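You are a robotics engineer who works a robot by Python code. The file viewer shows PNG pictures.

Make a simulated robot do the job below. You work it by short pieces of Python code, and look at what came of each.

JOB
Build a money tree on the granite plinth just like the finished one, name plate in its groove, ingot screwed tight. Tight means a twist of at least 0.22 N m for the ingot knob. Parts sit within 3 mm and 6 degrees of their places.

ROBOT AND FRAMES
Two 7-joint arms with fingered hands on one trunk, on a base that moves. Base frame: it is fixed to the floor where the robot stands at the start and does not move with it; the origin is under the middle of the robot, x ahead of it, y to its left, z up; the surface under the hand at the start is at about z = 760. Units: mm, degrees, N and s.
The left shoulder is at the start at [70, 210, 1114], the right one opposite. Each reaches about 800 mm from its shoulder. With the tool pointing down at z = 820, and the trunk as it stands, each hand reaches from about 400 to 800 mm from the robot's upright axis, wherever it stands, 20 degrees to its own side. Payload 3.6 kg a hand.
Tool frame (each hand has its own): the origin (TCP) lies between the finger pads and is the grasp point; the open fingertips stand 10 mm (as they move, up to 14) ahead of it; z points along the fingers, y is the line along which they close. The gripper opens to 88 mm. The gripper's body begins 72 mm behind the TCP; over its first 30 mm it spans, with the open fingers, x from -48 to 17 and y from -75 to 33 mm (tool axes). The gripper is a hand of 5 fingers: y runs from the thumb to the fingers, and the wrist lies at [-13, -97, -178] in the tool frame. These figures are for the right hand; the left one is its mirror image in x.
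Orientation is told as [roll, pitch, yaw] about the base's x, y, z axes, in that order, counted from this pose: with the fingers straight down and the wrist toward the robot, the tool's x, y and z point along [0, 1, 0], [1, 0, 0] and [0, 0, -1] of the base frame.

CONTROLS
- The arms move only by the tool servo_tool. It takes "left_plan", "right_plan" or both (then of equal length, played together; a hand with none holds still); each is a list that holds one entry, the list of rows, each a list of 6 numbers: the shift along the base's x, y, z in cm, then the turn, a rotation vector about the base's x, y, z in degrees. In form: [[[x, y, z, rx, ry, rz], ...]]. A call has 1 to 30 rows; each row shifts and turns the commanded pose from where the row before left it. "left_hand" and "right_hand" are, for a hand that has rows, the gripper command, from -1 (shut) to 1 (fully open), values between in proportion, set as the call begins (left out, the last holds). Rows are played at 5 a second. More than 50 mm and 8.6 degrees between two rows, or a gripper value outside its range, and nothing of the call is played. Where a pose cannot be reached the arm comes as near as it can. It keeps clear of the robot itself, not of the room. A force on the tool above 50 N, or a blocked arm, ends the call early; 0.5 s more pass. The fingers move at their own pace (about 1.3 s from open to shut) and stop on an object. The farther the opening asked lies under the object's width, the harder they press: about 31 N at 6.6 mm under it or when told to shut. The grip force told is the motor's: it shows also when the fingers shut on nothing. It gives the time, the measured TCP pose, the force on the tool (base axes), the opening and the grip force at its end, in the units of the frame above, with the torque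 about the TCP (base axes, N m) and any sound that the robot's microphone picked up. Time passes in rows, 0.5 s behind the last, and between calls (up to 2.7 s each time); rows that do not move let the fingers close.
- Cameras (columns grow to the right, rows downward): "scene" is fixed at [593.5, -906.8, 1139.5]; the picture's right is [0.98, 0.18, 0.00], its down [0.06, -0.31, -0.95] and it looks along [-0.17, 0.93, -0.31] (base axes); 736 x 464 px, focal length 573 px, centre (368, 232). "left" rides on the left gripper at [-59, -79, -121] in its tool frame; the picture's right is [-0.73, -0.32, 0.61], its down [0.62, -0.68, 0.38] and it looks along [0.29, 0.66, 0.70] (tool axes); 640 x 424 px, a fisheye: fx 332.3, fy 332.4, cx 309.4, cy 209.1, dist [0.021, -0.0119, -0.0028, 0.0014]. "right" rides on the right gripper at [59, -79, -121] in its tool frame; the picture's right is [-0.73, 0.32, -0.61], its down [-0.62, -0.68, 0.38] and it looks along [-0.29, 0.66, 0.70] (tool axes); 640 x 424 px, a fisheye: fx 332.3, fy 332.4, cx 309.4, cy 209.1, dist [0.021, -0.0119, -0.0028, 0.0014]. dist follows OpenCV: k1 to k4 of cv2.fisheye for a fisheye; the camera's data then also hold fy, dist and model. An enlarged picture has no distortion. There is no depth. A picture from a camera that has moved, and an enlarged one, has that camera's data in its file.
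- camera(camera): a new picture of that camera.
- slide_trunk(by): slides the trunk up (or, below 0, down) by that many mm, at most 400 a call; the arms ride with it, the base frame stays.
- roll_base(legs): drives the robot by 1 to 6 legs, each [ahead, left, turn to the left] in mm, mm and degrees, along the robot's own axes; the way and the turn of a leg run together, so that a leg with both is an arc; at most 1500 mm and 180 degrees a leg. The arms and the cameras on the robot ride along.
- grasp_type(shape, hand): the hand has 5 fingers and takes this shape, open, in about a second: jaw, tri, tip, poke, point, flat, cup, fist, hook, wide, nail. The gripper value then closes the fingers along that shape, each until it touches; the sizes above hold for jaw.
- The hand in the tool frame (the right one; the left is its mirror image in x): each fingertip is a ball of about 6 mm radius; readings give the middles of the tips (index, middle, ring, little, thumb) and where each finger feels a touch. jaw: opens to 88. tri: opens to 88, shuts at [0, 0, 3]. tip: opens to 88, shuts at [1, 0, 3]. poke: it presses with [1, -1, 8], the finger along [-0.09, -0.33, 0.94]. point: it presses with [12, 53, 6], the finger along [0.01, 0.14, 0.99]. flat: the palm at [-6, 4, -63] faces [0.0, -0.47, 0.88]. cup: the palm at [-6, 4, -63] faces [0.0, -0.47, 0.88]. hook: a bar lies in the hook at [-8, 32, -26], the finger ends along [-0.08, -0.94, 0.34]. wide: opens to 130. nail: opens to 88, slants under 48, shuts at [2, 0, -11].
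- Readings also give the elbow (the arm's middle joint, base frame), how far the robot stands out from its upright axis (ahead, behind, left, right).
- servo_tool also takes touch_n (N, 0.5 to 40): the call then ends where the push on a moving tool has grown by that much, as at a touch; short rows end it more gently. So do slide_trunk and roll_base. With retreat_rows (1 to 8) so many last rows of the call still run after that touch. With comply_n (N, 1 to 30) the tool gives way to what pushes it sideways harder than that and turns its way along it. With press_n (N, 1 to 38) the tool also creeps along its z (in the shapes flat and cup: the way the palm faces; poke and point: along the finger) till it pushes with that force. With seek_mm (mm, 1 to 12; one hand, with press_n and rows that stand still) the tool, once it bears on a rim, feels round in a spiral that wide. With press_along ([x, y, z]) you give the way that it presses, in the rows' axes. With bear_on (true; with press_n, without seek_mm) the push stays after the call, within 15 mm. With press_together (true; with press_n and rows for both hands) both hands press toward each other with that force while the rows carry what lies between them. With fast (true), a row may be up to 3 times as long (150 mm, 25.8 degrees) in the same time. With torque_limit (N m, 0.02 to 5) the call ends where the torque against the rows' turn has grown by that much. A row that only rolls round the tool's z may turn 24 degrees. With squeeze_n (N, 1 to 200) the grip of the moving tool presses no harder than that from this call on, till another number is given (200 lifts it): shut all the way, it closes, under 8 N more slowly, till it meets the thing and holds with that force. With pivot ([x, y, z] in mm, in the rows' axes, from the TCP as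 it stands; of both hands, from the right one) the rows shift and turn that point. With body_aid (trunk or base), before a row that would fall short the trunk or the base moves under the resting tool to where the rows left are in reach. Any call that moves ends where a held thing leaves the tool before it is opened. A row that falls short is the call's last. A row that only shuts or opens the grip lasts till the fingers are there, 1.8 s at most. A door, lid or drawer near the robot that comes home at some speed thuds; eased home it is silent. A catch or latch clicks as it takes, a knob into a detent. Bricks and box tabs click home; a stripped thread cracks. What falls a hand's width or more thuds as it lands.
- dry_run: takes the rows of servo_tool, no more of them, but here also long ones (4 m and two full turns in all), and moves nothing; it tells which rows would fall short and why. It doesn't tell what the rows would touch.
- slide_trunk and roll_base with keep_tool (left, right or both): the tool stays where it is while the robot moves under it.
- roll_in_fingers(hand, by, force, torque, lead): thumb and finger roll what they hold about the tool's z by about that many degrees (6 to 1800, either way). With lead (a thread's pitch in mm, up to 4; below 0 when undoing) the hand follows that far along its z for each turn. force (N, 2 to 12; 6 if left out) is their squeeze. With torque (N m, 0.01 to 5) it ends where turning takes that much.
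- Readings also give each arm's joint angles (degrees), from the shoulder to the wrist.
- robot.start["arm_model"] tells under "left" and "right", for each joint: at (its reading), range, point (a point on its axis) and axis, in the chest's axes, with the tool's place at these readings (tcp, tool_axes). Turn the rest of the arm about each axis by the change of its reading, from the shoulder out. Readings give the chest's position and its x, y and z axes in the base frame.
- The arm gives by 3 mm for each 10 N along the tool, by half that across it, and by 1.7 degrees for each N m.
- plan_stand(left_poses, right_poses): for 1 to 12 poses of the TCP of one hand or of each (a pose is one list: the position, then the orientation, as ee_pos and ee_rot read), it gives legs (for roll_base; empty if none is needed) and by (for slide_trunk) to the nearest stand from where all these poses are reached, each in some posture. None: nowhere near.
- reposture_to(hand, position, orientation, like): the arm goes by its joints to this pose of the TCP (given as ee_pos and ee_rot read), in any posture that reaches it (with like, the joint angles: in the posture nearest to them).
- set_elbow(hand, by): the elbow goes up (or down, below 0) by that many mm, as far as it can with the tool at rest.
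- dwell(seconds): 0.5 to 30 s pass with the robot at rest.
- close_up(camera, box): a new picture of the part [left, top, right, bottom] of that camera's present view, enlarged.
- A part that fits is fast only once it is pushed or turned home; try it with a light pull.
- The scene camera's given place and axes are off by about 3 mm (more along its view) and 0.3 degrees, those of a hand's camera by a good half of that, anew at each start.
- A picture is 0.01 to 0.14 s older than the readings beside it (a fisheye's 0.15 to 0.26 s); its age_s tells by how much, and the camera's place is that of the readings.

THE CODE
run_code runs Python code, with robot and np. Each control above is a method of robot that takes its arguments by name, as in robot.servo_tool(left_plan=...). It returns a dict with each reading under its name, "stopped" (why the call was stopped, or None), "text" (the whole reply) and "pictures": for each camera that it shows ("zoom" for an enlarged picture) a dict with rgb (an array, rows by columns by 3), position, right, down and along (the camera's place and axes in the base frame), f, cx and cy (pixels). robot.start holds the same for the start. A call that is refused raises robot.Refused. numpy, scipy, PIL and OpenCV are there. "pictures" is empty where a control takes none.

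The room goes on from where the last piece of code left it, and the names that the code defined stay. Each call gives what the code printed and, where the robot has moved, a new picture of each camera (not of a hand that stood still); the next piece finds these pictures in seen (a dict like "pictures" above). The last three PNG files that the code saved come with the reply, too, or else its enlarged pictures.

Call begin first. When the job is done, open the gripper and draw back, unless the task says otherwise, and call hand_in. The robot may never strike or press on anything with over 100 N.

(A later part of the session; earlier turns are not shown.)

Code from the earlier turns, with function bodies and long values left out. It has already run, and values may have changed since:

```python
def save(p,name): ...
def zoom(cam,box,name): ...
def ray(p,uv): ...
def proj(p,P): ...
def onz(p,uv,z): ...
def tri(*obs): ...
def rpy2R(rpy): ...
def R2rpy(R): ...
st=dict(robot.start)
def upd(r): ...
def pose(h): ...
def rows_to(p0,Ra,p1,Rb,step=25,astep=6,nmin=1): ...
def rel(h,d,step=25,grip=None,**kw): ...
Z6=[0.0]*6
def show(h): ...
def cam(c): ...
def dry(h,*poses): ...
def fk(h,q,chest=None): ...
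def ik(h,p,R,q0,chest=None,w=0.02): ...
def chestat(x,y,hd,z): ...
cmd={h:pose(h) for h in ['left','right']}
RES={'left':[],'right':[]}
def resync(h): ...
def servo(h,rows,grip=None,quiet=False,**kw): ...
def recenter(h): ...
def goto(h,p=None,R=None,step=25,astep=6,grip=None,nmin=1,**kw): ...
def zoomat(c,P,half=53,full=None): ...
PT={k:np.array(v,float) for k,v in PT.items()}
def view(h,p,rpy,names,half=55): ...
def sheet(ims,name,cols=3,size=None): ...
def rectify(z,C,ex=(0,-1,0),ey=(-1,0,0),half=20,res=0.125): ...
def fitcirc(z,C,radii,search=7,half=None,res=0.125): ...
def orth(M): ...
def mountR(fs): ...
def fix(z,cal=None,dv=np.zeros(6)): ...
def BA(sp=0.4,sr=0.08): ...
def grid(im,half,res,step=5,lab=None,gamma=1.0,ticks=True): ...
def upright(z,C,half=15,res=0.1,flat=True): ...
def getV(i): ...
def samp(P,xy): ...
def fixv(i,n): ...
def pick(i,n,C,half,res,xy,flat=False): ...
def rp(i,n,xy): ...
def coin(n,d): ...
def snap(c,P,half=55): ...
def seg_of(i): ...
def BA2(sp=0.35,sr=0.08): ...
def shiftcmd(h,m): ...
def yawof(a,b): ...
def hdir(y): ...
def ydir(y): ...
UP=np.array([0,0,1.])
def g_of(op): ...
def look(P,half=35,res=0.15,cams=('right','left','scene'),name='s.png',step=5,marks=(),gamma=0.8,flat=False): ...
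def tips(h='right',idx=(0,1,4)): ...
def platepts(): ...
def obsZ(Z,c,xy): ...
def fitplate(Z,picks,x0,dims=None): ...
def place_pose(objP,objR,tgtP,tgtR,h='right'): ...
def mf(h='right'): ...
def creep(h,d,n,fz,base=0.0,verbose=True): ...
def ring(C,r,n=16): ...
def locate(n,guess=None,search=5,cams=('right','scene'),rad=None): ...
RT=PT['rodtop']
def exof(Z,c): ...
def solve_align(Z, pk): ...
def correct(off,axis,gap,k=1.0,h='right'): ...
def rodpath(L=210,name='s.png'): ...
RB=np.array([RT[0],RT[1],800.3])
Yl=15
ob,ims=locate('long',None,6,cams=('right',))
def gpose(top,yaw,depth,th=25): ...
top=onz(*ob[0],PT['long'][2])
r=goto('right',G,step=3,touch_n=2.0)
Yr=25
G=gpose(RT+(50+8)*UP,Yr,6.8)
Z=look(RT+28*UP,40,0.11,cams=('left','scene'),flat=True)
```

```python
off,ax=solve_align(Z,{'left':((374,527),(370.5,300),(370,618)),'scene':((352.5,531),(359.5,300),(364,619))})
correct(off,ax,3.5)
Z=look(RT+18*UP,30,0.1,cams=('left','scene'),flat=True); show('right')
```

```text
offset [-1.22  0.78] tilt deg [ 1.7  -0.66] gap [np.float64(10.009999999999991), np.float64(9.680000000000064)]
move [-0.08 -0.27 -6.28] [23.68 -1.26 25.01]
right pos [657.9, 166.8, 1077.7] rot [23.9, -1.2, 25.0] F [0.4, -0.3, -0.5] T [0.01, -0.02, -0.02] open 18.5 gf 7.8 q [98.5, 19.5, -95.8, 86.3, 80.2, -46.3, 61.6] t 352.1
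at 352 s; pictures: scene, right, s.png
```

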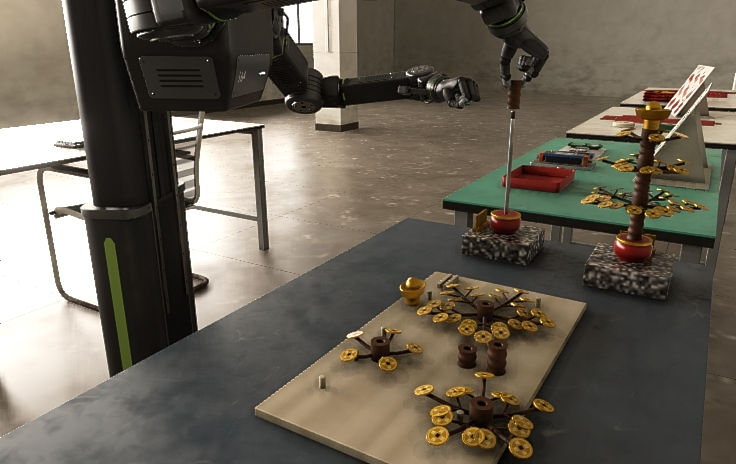

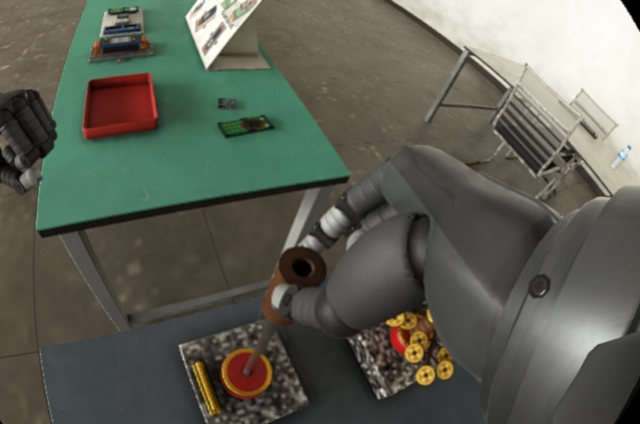

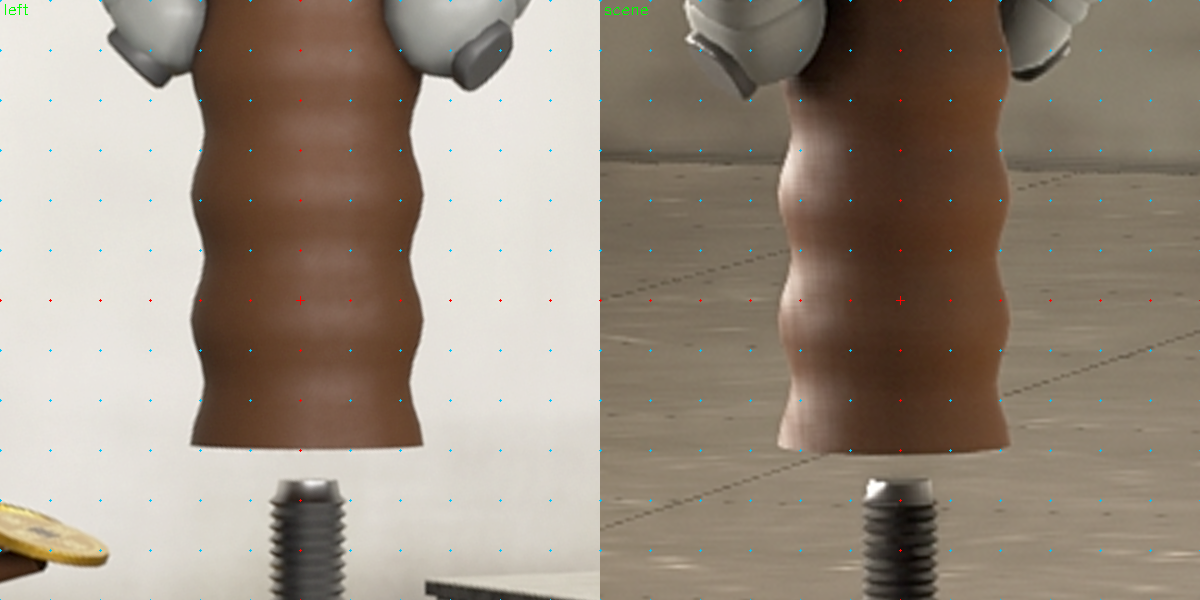

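```python
off,ax=solve_align(Z,{'left':((307,445),(307,195),(307.5,480)),'scene':((294,445),(294,195),(300.5,480))})
rel('right',[-off[0],-off[1],0]); z0=cmd['right'][0][2]; gap=off[2]
def slide(travel,base=-0.3):
    z0=cmd['right'][0][2]
    for d,s,t in [(14,1.5,1.8),(45,3,2.5),(60,4,2.5),(60,4,2.5),(60,4,2.5)]:
        left=travel-4-(z0-cmd['right'][0][2])
        if left<=0.01: break
        r=rel('right',[0,0,-min(d,left)],step=s,touch_n=t); upd(robot.dwell(seconds=0.5)); print(cmd['right'][0],mf())
        if r['stopped']: return False
    return creep('right',[0,0,-1.0],9,1.5,base)
ok=slide(RT[2]+gap-836.3); print(ok,z0-cmd['right'][0][2])
Z=look(RB+60*UP,45,0.16,flat=True,step=10,gamma=0.7)
```

```text
offset [-0.6  0.8] tilt deg [ 0. -0.] gap [np.float64(3.5), np.float64(3.5)]
[ 659.5  164.3 1062.9] [-0.22  0.54 -0.39]
STOPPED: stopped in row 4 (right hand): the force on the tool changed by as much as was asked; the commanded pose now lies on the row's line, as far along as the tool got
[ 658.6  167.2 1059.4] [-0.18  0.27  0.77]
False 17.502086942708047
at 358 s; pictures: scene, right, s.png
```

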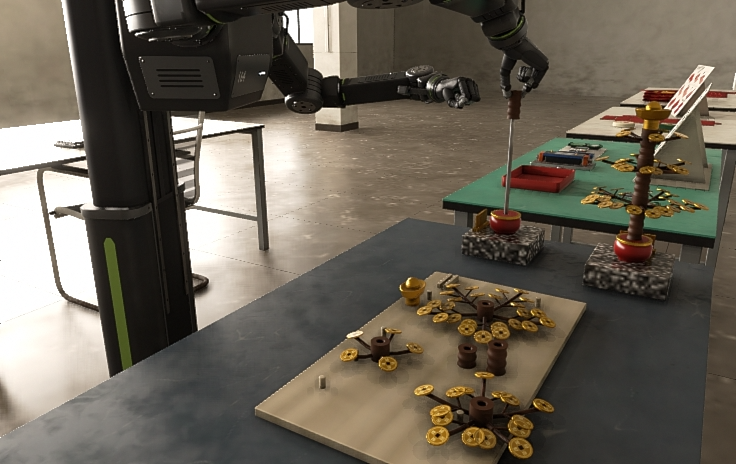

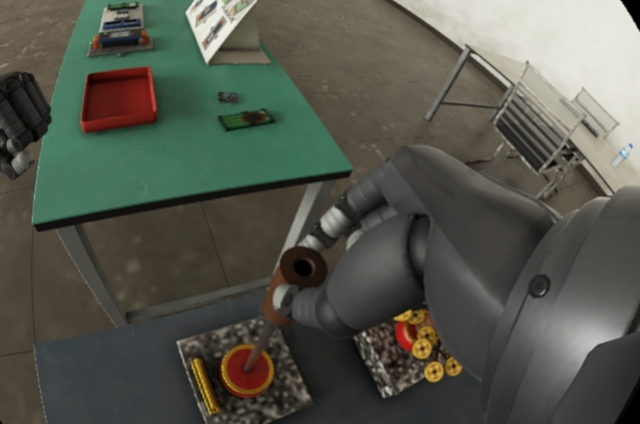

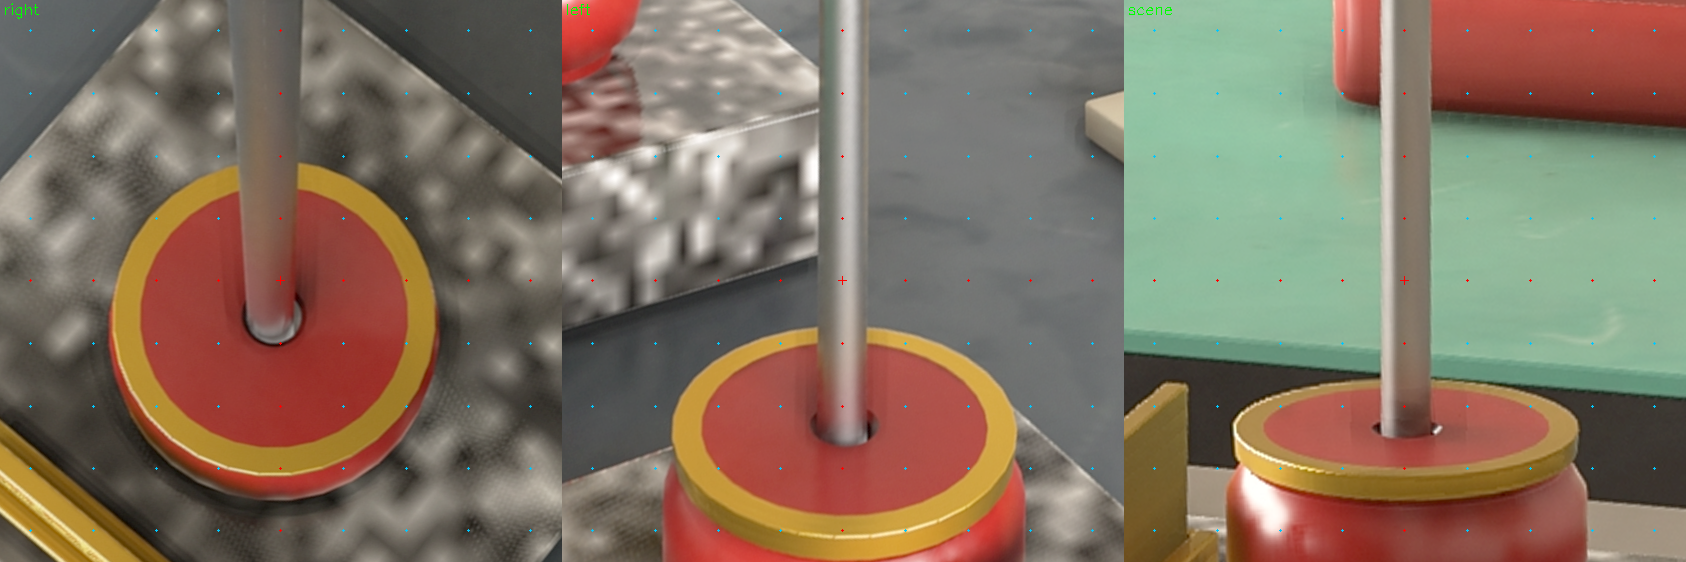

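```python
print(cmd['right'][0],R2rpy(cmd['right'][1]))
cmd['right']=(np.array([659.5,164.3,1059.4]),rpy2R([23.68,-1.26,25.01]))
Z=look(RT+5*UP,36,0.1,cams=('left','scene'),flat=True); show('right'); print(mf(),st['right_fingertips'])
```

```text
[ 658.6  167.2 1059.4] [23.9 -1.1 25. ]
right pos [658.6, 167.1, 1059.5] rot [23.8, -1.1, 25.0] F [0.3, -0.3, 1.0] T [-0.02, 0.02, 0.03] open 18.8 gf 8.1 q [96.5, 19.5, -96.3, 86.2, 78.1, -45.0, 62.1] t 358.5
[-0.5   0.01  0.87] [[0.0, 13.1, 3.6], [-7.4, -2.3, -47.5], [-21.2, -4.5, -54.8], [-30.8, -3.5, -59.0], [0.3, -15.7, 2.2]]
at 358 s; pictures: scene, s.png
```

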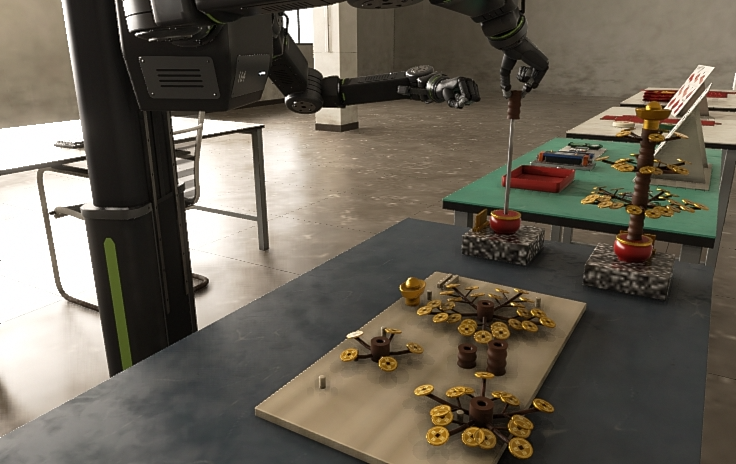

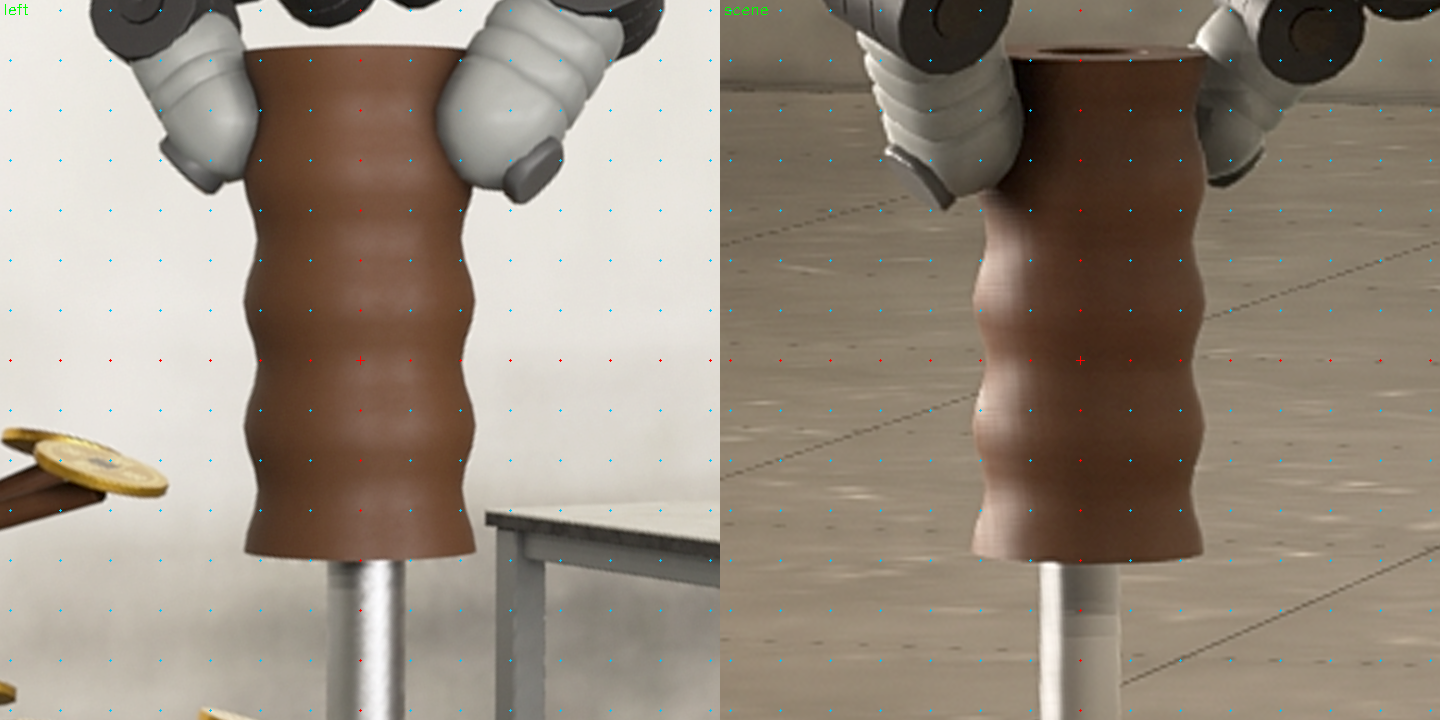

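```python
off,ax=solve_align(Z,{'left':((360,550),(360,300),(366.5,580)),'scene':((368.5,550),(369.5,300),(360,580))})
rel('right',[-0.8*off[0],-0.8*off[1],0.3])
creep('right',[0,0,-1.0],5,2.5,-0.3)
Z=look(RT+0*UP,36,0.12,cams=('left','scene'),flat=True); show('right')
```

```text
offset [ 0.85 -0.01] tilt deg [ 0.21 -0.26] gap [np.float64(3.0), np.float64(3.0)]
0 [ 658.82  164.3  1058.7 ] [-0.09 -0.1   0.31] [0.03, 0.02, 0.03]
1 [ 658.82  164.3  1057.7 ] [ 0.    0.32 -0.08] [-0.05, -0.01, -0.02]
2 [ 658.82  164.3  1056.7 ] [ 0.1  -0.04 -0.27] [-0.03, 0.0, 0.0]
3 [ 658.82  164.3  1055.7 ] [ 0.13  0.13 -0.28] [0.0, 0.0, -0.03]
4 [ 658.82  164.3  1054.7 ] [ 0.24 -0.31 -0.25] [0.01, -0.03, 0.02]
right pos [659.0, 165.4, 1055.0] rot [23.8, -1.2, 25.0] F [1.0, -0.6, 0.0] T [-0.04, -0.01, 0.0] open 16.7 gf 8.2 q [96.0, 19.7, -96.5, 86.6, 77.3, -44.7, 62.6] t 364.7
at 365 s; pictures: scene, right, s.png
```

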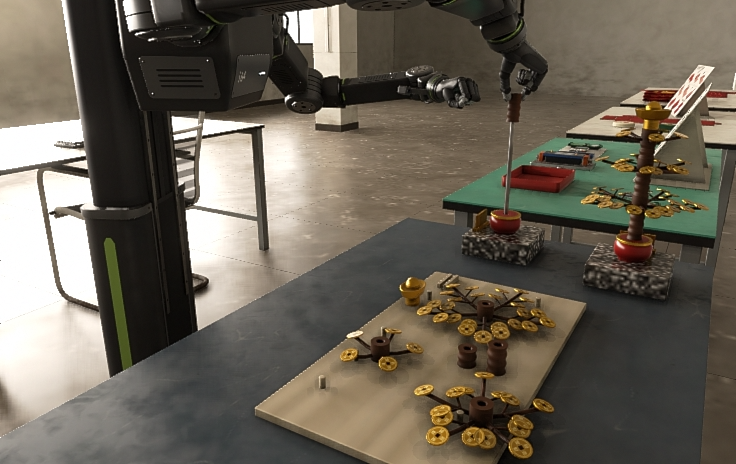

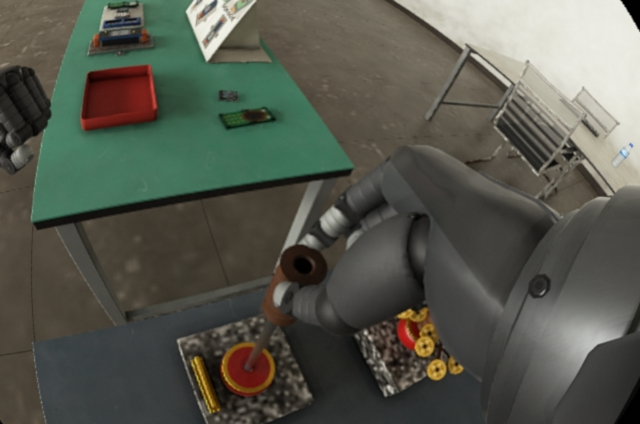

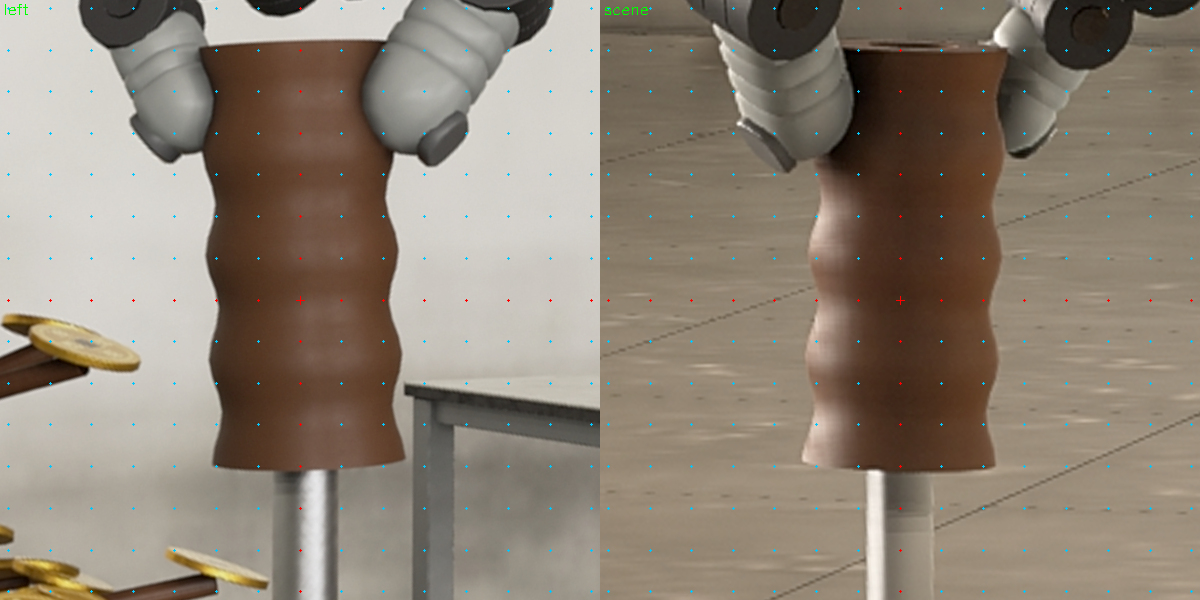

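```python
rel('right',[-1.0,0,-1])
_servo_old=servo
def servo(h,rows,grip=None,quiet=False,**kw):
    p0,Ra=cmd[h]; res=list(RES[h]); r=_servo_old(h,rows,grip,quiet,**kw); W=np.array(rows)
    if r['stopped'] and 'lies on the row' in r['stopped'] and np.abs(W[:,3:]).sum()<1e-6:
        d=W[:,:3].sum(0); d/=np.linalg.norm(d); cmd[h]=(p0+d*np.dot(pose(h)[0]-p0,d),Ra); RES[h]=res
    return r
def slide(travel,base=-0.3,first=True):
    z0=cmd['right'][0][2]
    for d,s,t in ([(24,1.5,2.0)] if first else [])+[(40,2.5,3.0),(60,4,3.0),(60,4,3.0),(60,4,3.0)]:
        left=travel-4-(z0-cmd['right'][0][2])
        if left<=0.01: break
        r=rel('right',[0,0,-min(d,left)],step=s,touch_n=t); upd(robot.dwell(seconds=0.5)); print(cmd['right'][0],mf())
        if r['stopped']: return False
    return creep('right',[0,0,-1.0],9,1.5,base)
z0=cmd['right'][0][2]; ok=slide(1009-836.3,first=False); print(ok,z0-cmd['right'][0][2])
Z=look(cmd['right'][0]-25*UP,45,0.16,flat=True,step=10,gamma=0.7)
```

```text
[ 657.82  164.3  1013.7 ] [1.47 0.1  0.28]
[657.82 164.3  953.7 ] [ 0.3  -0.01  0.28]
[657.82 164.3  893.7 ] [ 0.13 -0.15 -0.23]
[657.82 164.3  885.  ] [1.6  0.84 0.11]
0 [657.82 164.3  884.  ] [ 1.11  0.32 -0.33] [0.0, -0.01, -0.03]
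1 [657.82 164.3  883.  ] [ 2.3  -0.09  0.56] [0.04, -0.03, 0.0]
2 [657.82 164.3  882.  ] [ 1.3  -0.25  0.09] [0.03, 0.0, -0.01]
3 [657.82 164.3  881.  ] [2.32 0.97 0.5 ] [0.0, -0.03, 0.01]
4 [657.82 164.3  880.  ] [1.18 1.01 1.78] [-0.02, 0.0, 0.04]
True 173.69999999999993
at 386 s; pictures: scene, right, s.png
```

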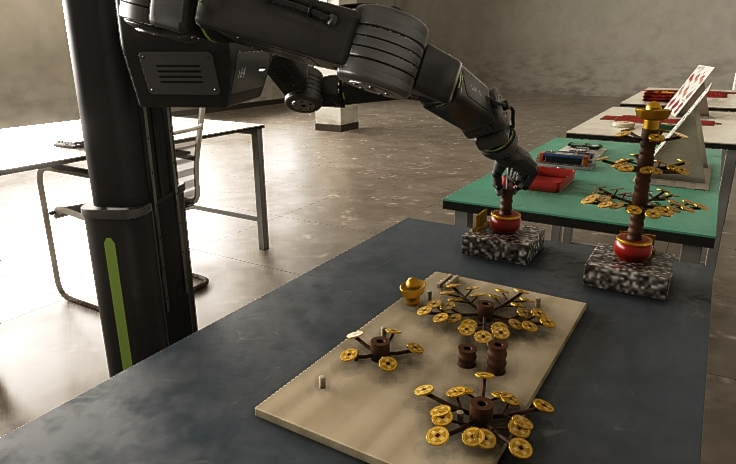

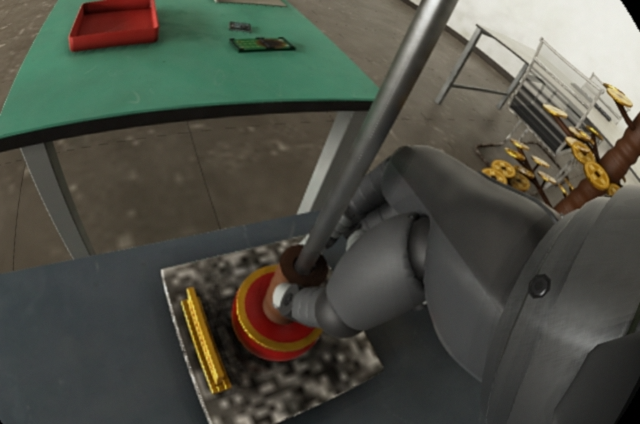

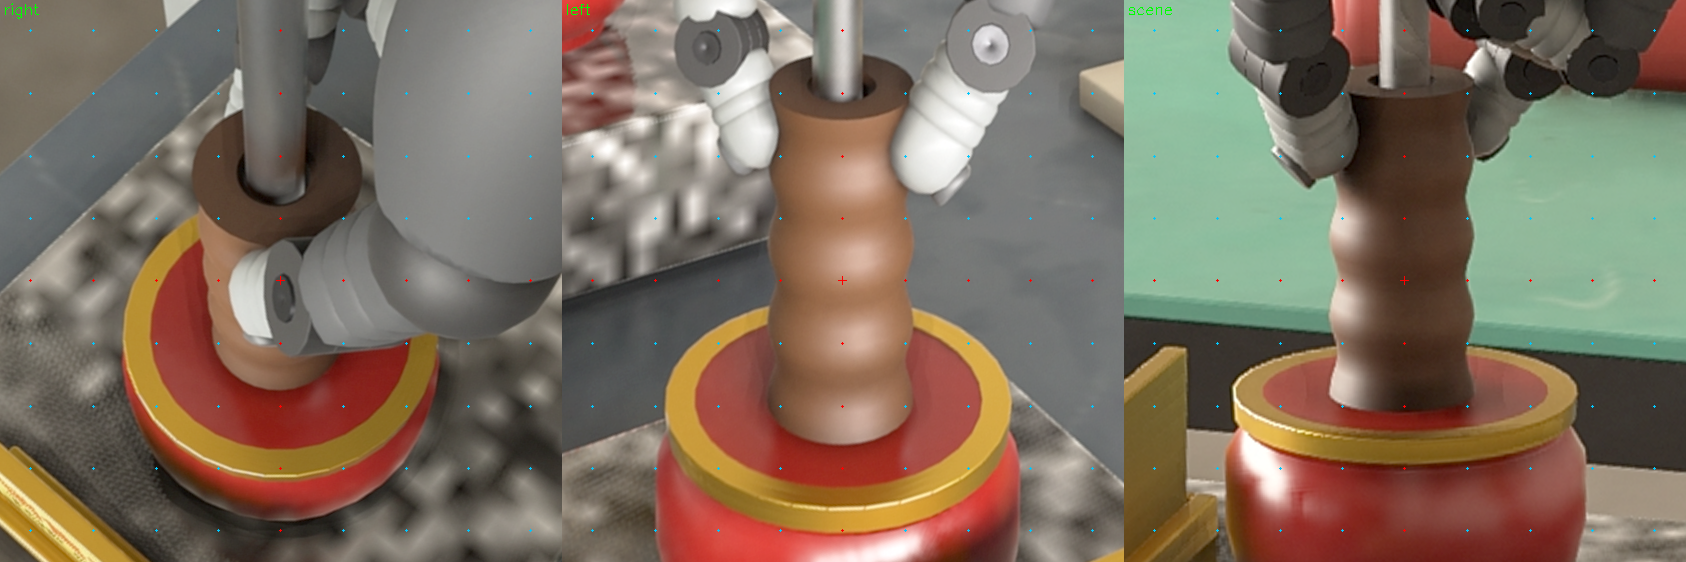

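```python
def release(yaw,op=38):
    rel('right',[0,0,0.7]); servo('right',[Z6]*4,grip=g_of(op)); H=hdir(yaw)
    rel('right',16*UP-3*H,step=4,touch_n=3); rel('right',25*UP-50*H,step=10,touch_n=3); show('right')
def hover(n,yaw,th=25,op=36,hi=100):
    goto('right',PT[n]+hi*UP,rpy2R([th,0,yaw]),step=18,grip=g_of(op))
    upd(robot.dwell(seconds=0.4)); ob,ims=locate(n,None,8,cams=('scene',))
    goto('right',gpose(PT[n]+24*UP,yaw,6.8,th),step=8,touch_n=3); show('right'); print(cmd['right'][0])
    upd(robot.dwell(seconds=0.5)); ob,im2=locate(n,None,6,cams=('right',)); sheet(ims+im2,'s2.png',cols=2)
    return onz(*ob[0],PT[n][2])
release(Yr)
goto('right',[660,20,960],rpy2R([25,0,10]),step=18)
Yb=-2.3; top=hover('big',Yb)
Z=look(PT['big']+5*UP,50,0.18,marks=ring(PT['big'],12)+tips(idx=(0,4)),step=100)
```

```text
right pos [678.6, 117.3, 921.8] rot [23.8, -1.2, 25.0] F [-0.6, 0.0, 0.6] T [0.05, -0.02, 0.02] open 37.9 gf 0.1 q [82.5, 23.2, -102.7, 81.0, 69.5, -30.8, 57.6] t 392.3
Traceback (most recent call last):
  File "code61", line 13, in <module>
    Yb=-2.3; top=hover('big',Yb)
                 ~~~~~^^^^^^^^^^
  File "code61", line 7, in hover
    upd(robot.dwell(seconds=0.4)); ob,ims=locate(n,None,8,cams=('scene',))
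        ~~~~~~~~~~~^^^^^^^^^^^^^
Refused: 0.4 is not a number from 0.5 to 30
at 398 s; pictures: scene, right
```

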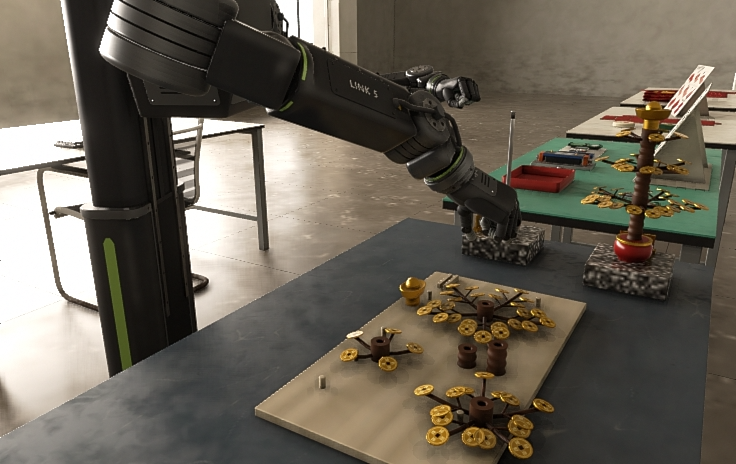

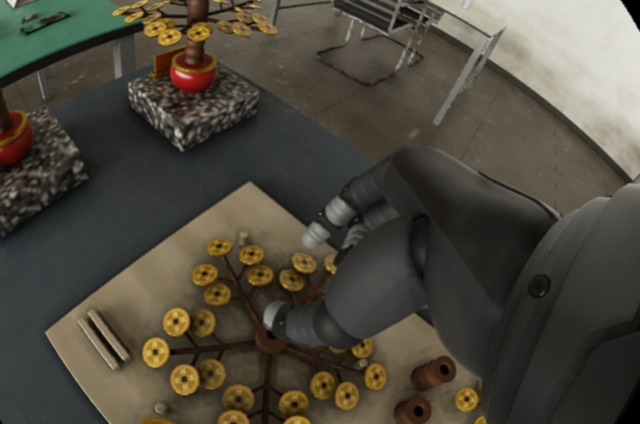

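```python
def hover(n,yaw,th=25,op=36,hi=100):
    goto('right',PT[n]+hi*UP,rpy2R([th,0,yaw]),step=18,grip=g_of(op))
    upd(robot.dwell(seconds=0.5)); ob,ims=locate(n,None,8,cams=('scene',))
    goto('right',gpose(PT[n]+24*UP,yaw,6.8,th),step=8,touch_n=3); show('right'); print(cmd['right'][0])
    upd(robot.dwell(seconds=0.5)); ob,im2=locate(n,None,6,cams=('right',)); sheet(ims+im2,'s2.png',cols=2)
    return onz(*ob[0],PT[n][2])
Yb=-2.3; top=hover('big',Yb)
Z=look(PT['big']+5*UP,50,0.18,marks=ring(PT['big'],12)+tips(idx=(0,4)),step=100)
```

```text
big scene [ 620.16 -156.11  794.12] d [0.   0.18 0.  ] 1.91
right pos [620.1, -155.2, 813.5] rot [25.1, -0.1, -2.4] F [-0.5, 0.7, -0.1] T [-0.01, -0.03, 0.0] open 36.3 gf 0.1 q [65.2, 63.6, -101.2, 104.3, 27.1, -26.3, 95.3] t 402.3
[ 620.91 -157.46  813.76]
big right [ 620.66 -159.16  794.12] d [ 0.5  -2.88  0.  ] 1.52
at 403 s; pictures: scene, right, s2.png, s.png
```

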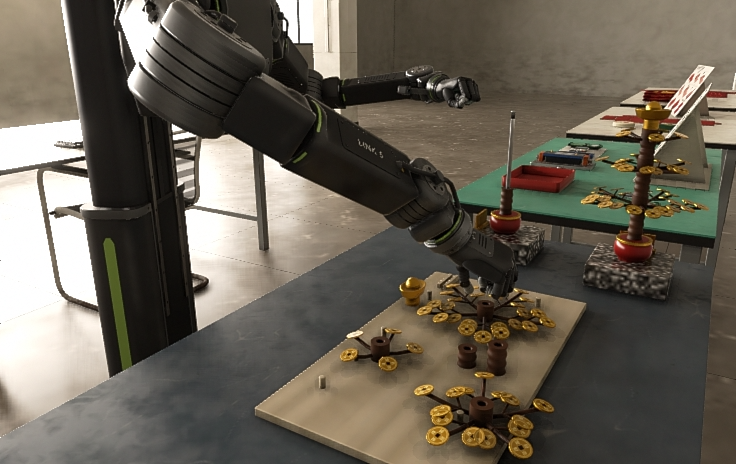

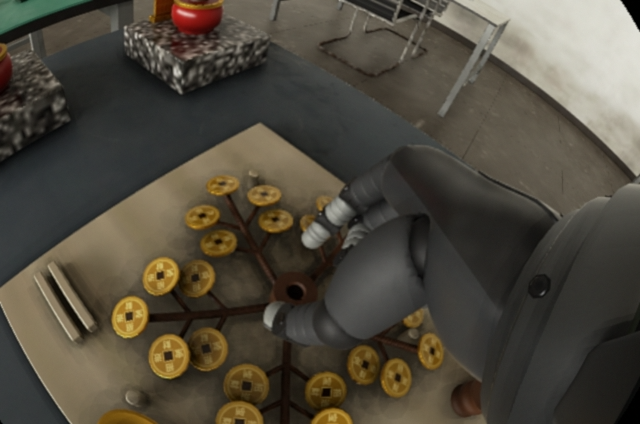

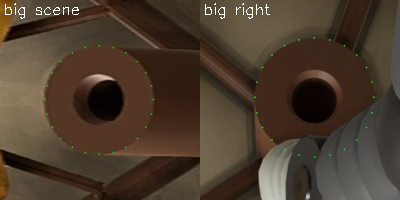

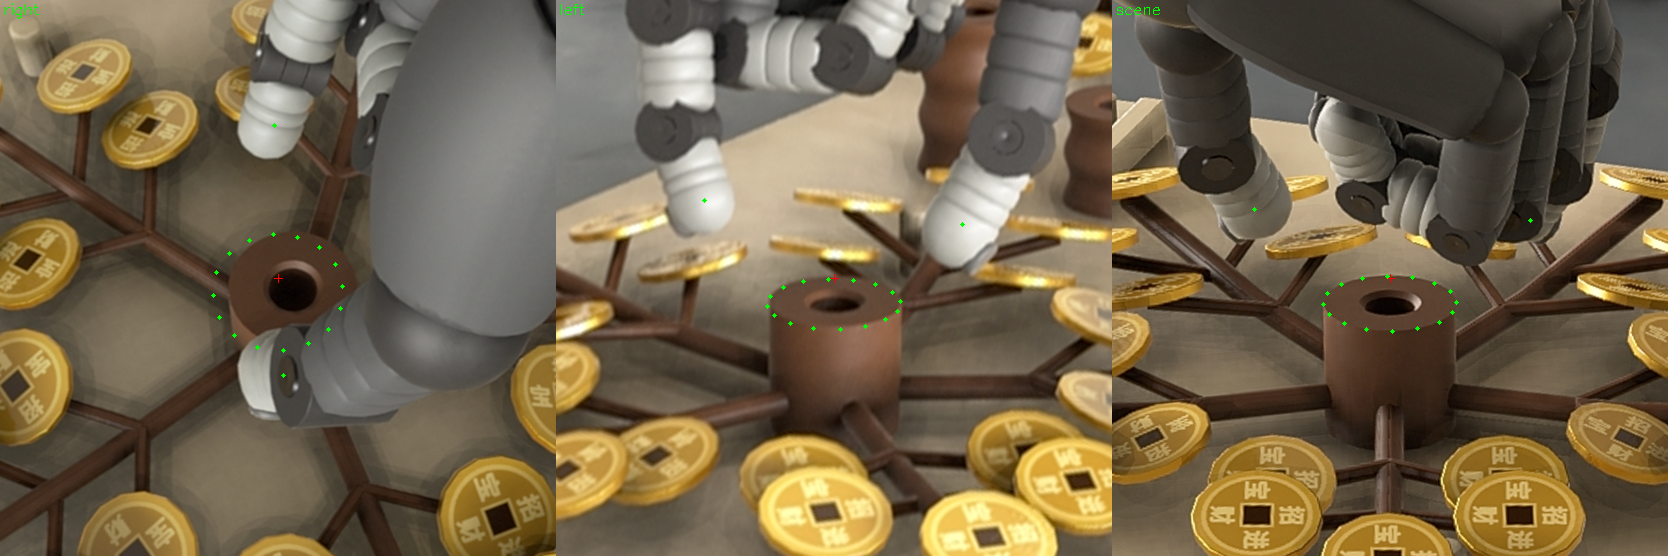

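```python
def take(n,top,yaw,depth=7.0,th=25,sq=9):
    d=PT[n]-top; d[2]=0; shiftcmd('right',np.r_[d,0,0,0])
    G=gpose(PT[n],yaw,depth,th)-0.4*hdir(yaw)
    goto('right',[G[0],G[1],cmd['right'][0][2]-4],step=3); upd(robot.dwell(seconds=0.5))
    ob,_=locate(n,None,3,cams=('right',)); d=onz(*ob[0],PT[n][2])-PT[n]
    if np.linalg.norm(d[:2])>0.7 and np.linalg.norm(d[:2])<2.5: shiftcmd('right',np.r_[-0.7*d[:2],0,0,0,0])
    r=goto('right',G,step=2.5,touch_n=2.0); show('right')
    if r['stopped']: return False
    upd(robot.dwell(seconds=0.5)); print('before grip',mf())
    servo('right',[Z6]*8,grip=-1,squeeze_n=sq); show('right'); print(st['right_fingertips'],st.get('right_touch'),mf()); return True
ok=take('big',top,Yb)
Z=look(PT['big']-5*UP,40,0.15,marks=ring(PT['big'],12)+tips(idx=(0,4)),step=100)
```

```text
big right [ 620.71 -155.79  794.12] d [0.55 0.5  0.  ] 1.7
right pos [620.5, -158.2, 789.6] rot [25.1, -0.1, -2.4] F [0.6, -0.7, -0.4] T [0.0, 0.01, -0.02] open 36.3 gf 0.0 q [61.0, 61.9, -99.6, 100.5, 23.6, -23.9, 97.0] t 407.0
before grip [ 0.16 -0.11 -0.11]
right pos [621.1, -158.1, 791.4] rot [25.1, -0.1, -2.4] F [0.3, 0.1, -0.3] T [0.01, -0.01, 0.0] open 16.5 gf 8.9 q [60.9, 61.9, -99.5, 100.4, 23.4, -23.9, 97.1] t 409.8
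[[0.3, 12.8, 3.1], [-6.9, -3.3, -47.6], [-21.2, -5.6, -53.0], [-30.6, -5.7, -58.3], [0.0, -16.3, 1.6]] [[-0.3, 9.1, 2.6], None, None, None, [0.1, -11.9, 1.8]] [0.11 0.23 0.02]
at 410 s; pictures: scene, right, s.png
```

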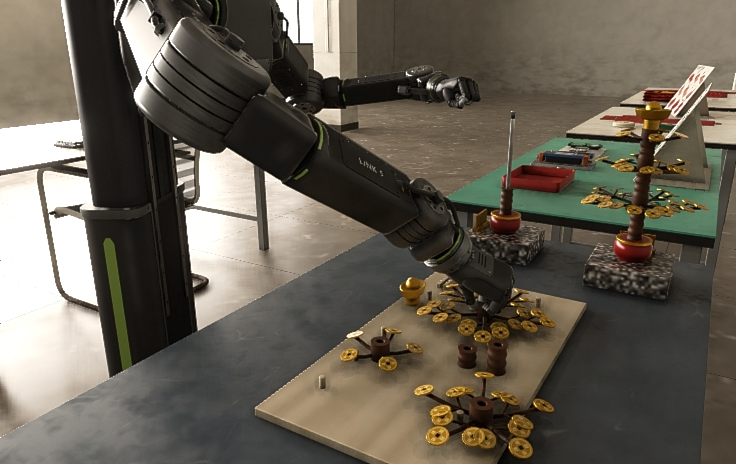

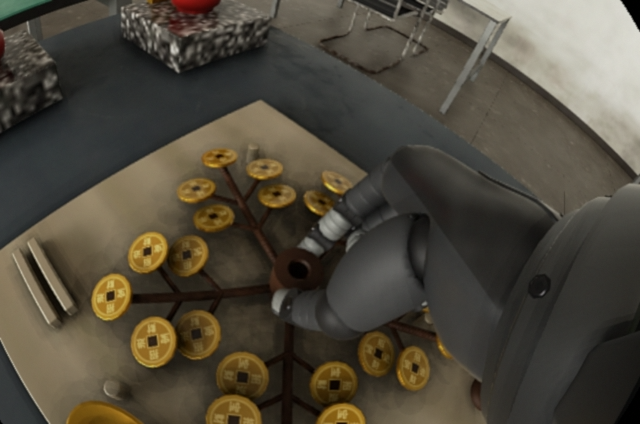

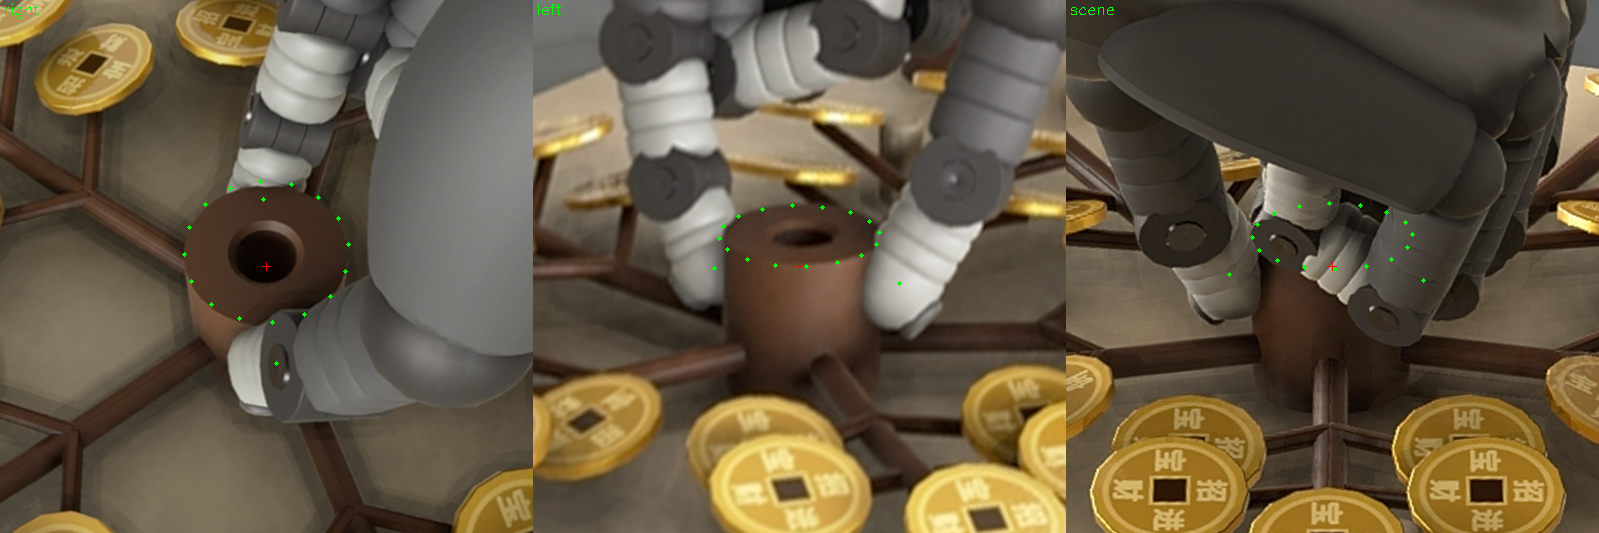

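```python
r=rel('right',[0,0,22],step=2.5); upd(robot.dwell(seconds=0.6)); print(mf(),st['right_fingertips'])
rel('right',[0,0,60],step=10)
goto('right',[620,-130,1085],rpy2R([25,0,5]),step=15)
Yr=Yb+18.6; G=gpose(RT+(24+10)*UP,Yr,7.0)
goto('right',G+25*UP,rpy2R([25,0,Yr]),step=15); goto('right',G,step=5,touch_n=2.0); show('right')
Z=look(RT+15*UP,30,0.1,cams=('left','scene'),flat=True); print(mf(),st['right_fingertips'])
Z2=look(RT+20*UP,105,0.3,cams=('left','scene'),flat=True,name='s2.png',step=10)
```

```text
[-0.31 -0.3  -1.49] [[0.3, 12.8, 3.1], [-6.3, -2.3, -48.9], [-20.7, -4.7, -55.1], [-31.6, -3.4, -58.6], [0.0, -16.3, 1.6]]
right pos [657.7, 165.4, 1057.9] rot [25.0, 0.3, 16.0] F [-0.3, 0.4, -0.8] T [0.04, -0.02, -0.01] open 15.6 gf 9.1 q [97.1, 19.2, -96.5, 89.1, 70.8, -49.3, 77.3] t 425.2
[-0.29  0.43 -1.64] [[0.4, 13.2, 4.2], [-6.3, -2.3, -48.9], [-20.6, -4.4, -54.7], [-31.2, -4.4, -59.3], [0.0, -16.3, 1.6]]
at 426 s; pictures: scene, right, s.png, s2.png
```

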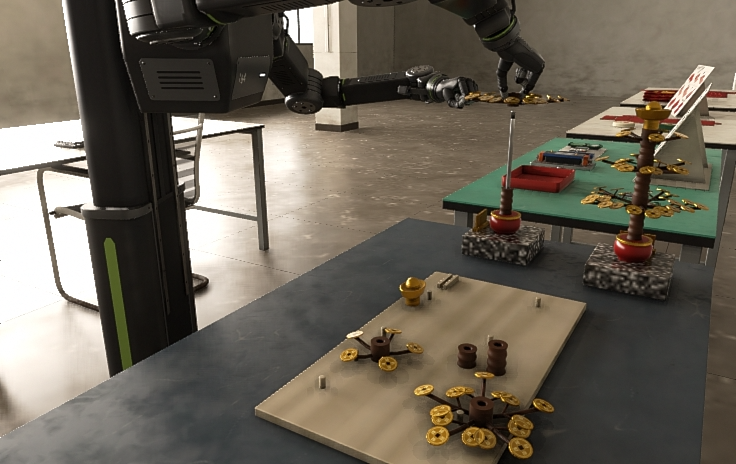

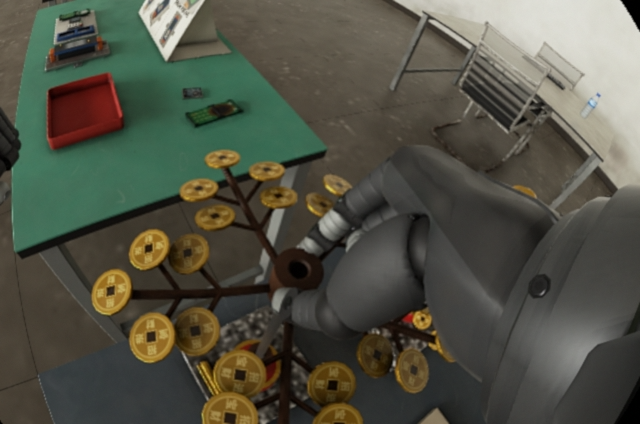

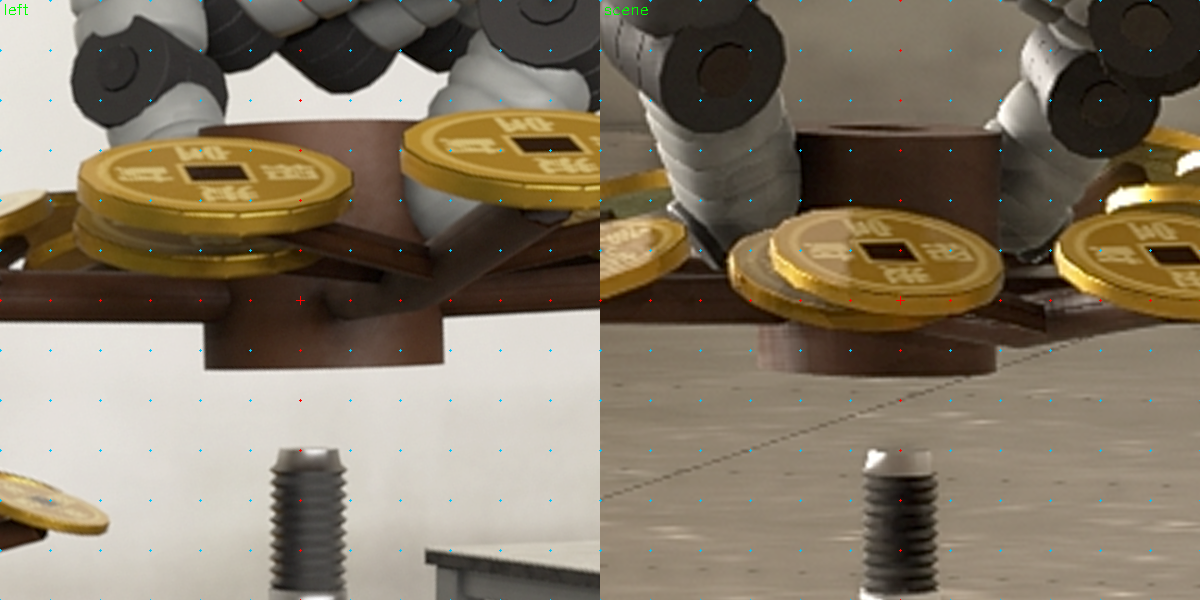

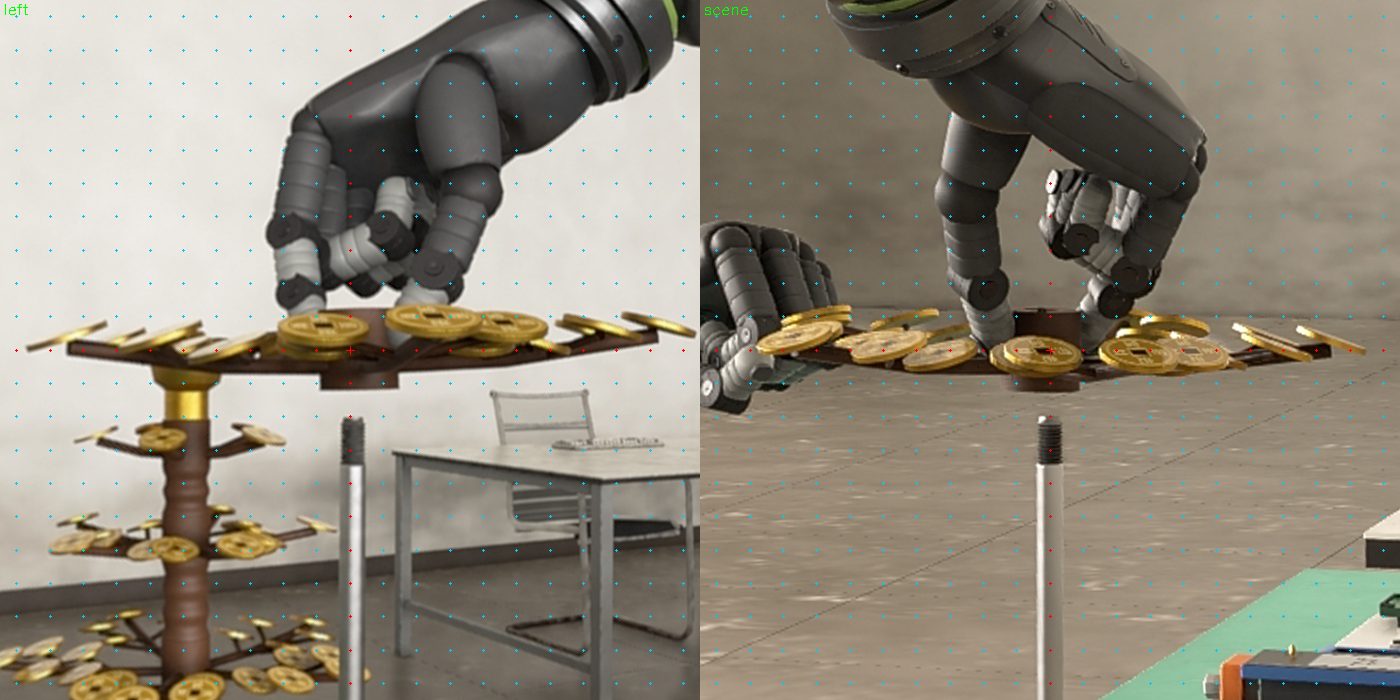

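```python
off,ax=solve_align(Z,{'left':((324,366),(318.5,128),(308.5,448)),'scene':((276.5,369),(281.5,130),(300,450))})
correct(off,ax,4.0)
Z=look(RT+10*UP,24,0.08,cams=('left','scene'),flat=True); show('right')
```

```text
offset [-2.33  0.38] tilt deg [1.24 0.59] gap [np.float64(8.199999999999818), np.float64(8.099999999999909)]
move [ 1.87 -0.59 -4.1 ] [25.21 -1.35 16.3 ]
right pos [659.1, 165.7, 1052.2] rot [25.3, -1.2, 16.0] F [0.9, 0.3, 0.0] T [-0.01, 0.04, 0.0] open 15.6 gf 8.4 q [97.1, 19.7, -97.9, 90.1, 68.2, -47.3, 79.4] t 427.7
at 428 s; pictures: scene, right, s.png
```

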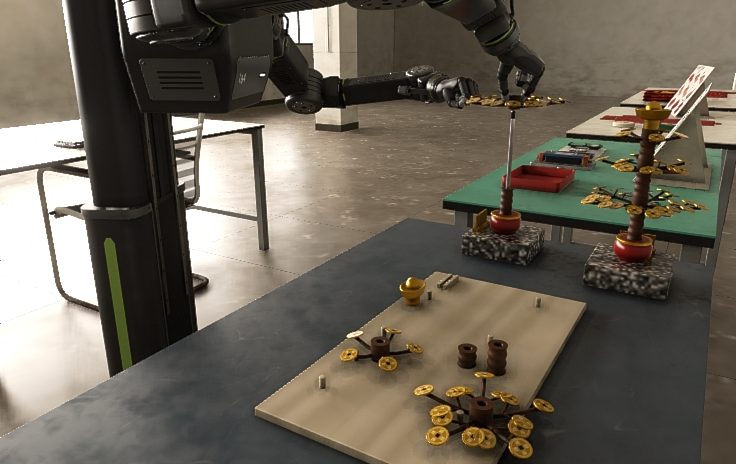

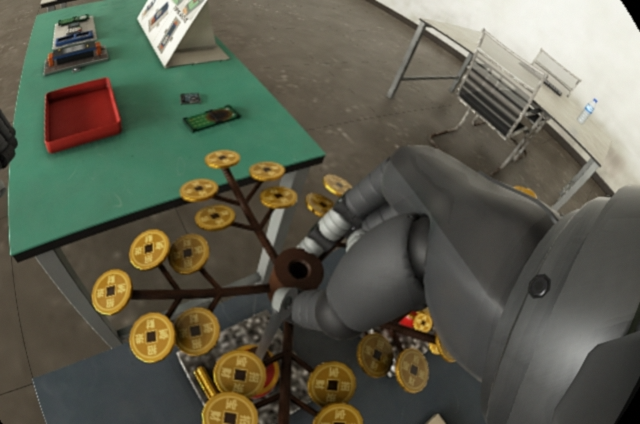

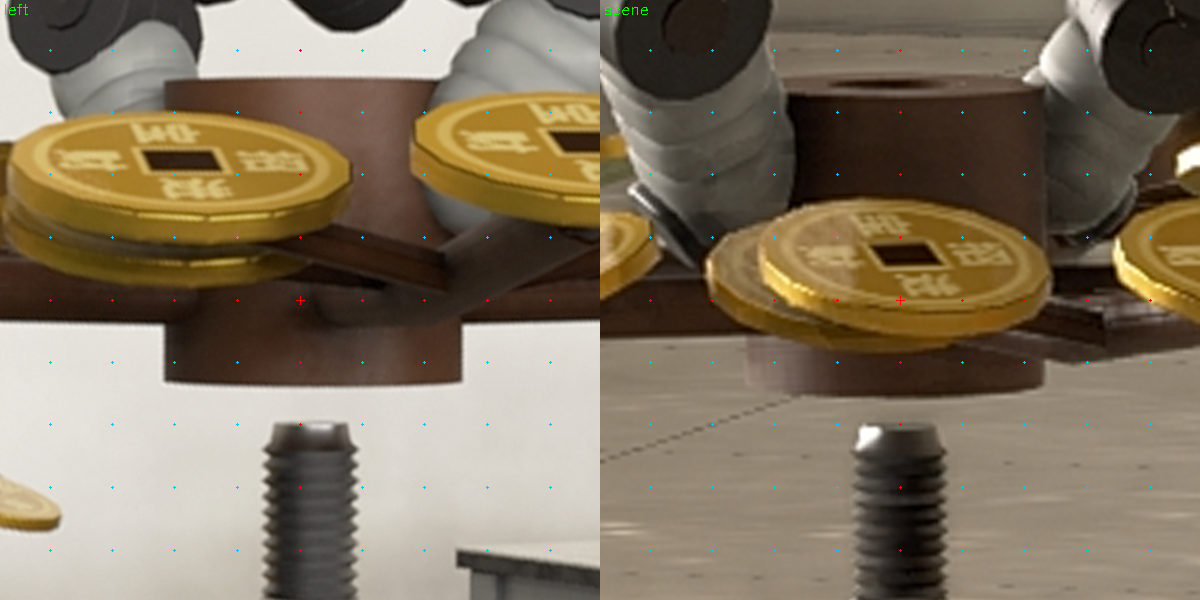

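```python
z0=cmd['right'][0][2]; ok=slide(146.6,base=-1.4); print(ok,z0-cmd['right'][0][2])
Z=look(cmd['right'][0]-15*UP,40,0.15,flat=True,step=10,gamma=0.7)
```

```text
[ 660.73  164.61 1030.89] [ 0.01 -0.23 -1.44]
[660.73 164.61 990.89] [-0.07 -0.26 -1.35]
[660.73 164.61 930.89] [ 0.35  0.34 -1.09]
[660.73 164.61 912.29] [-0.14  0.51 -0.99]
0 [660.73 164.61 911.29] [ 0.09  0.14 -1.39] [0.02, -0.01, 0.0]
1 [660.73 164.61 910.29] [ 0.2   0.04 -1.14] [0.01, -0.03, 0.01]
2 [660.73 164.61 909.29] [-0.05 -0.04 -0.91] [-0.02, 0.0, -0.01]
3 [660.73 164.61 908.29] [ 0.11  0.01 -0.19] [0.03, -0.01, 0.02]
4 [660.73 164.61 907.29] [-0.1   0.36  0.87] [-0.01, -0.03, 0.0]
True 147.60000000000014
at 448 s; pictures: scene, right, s.png
```

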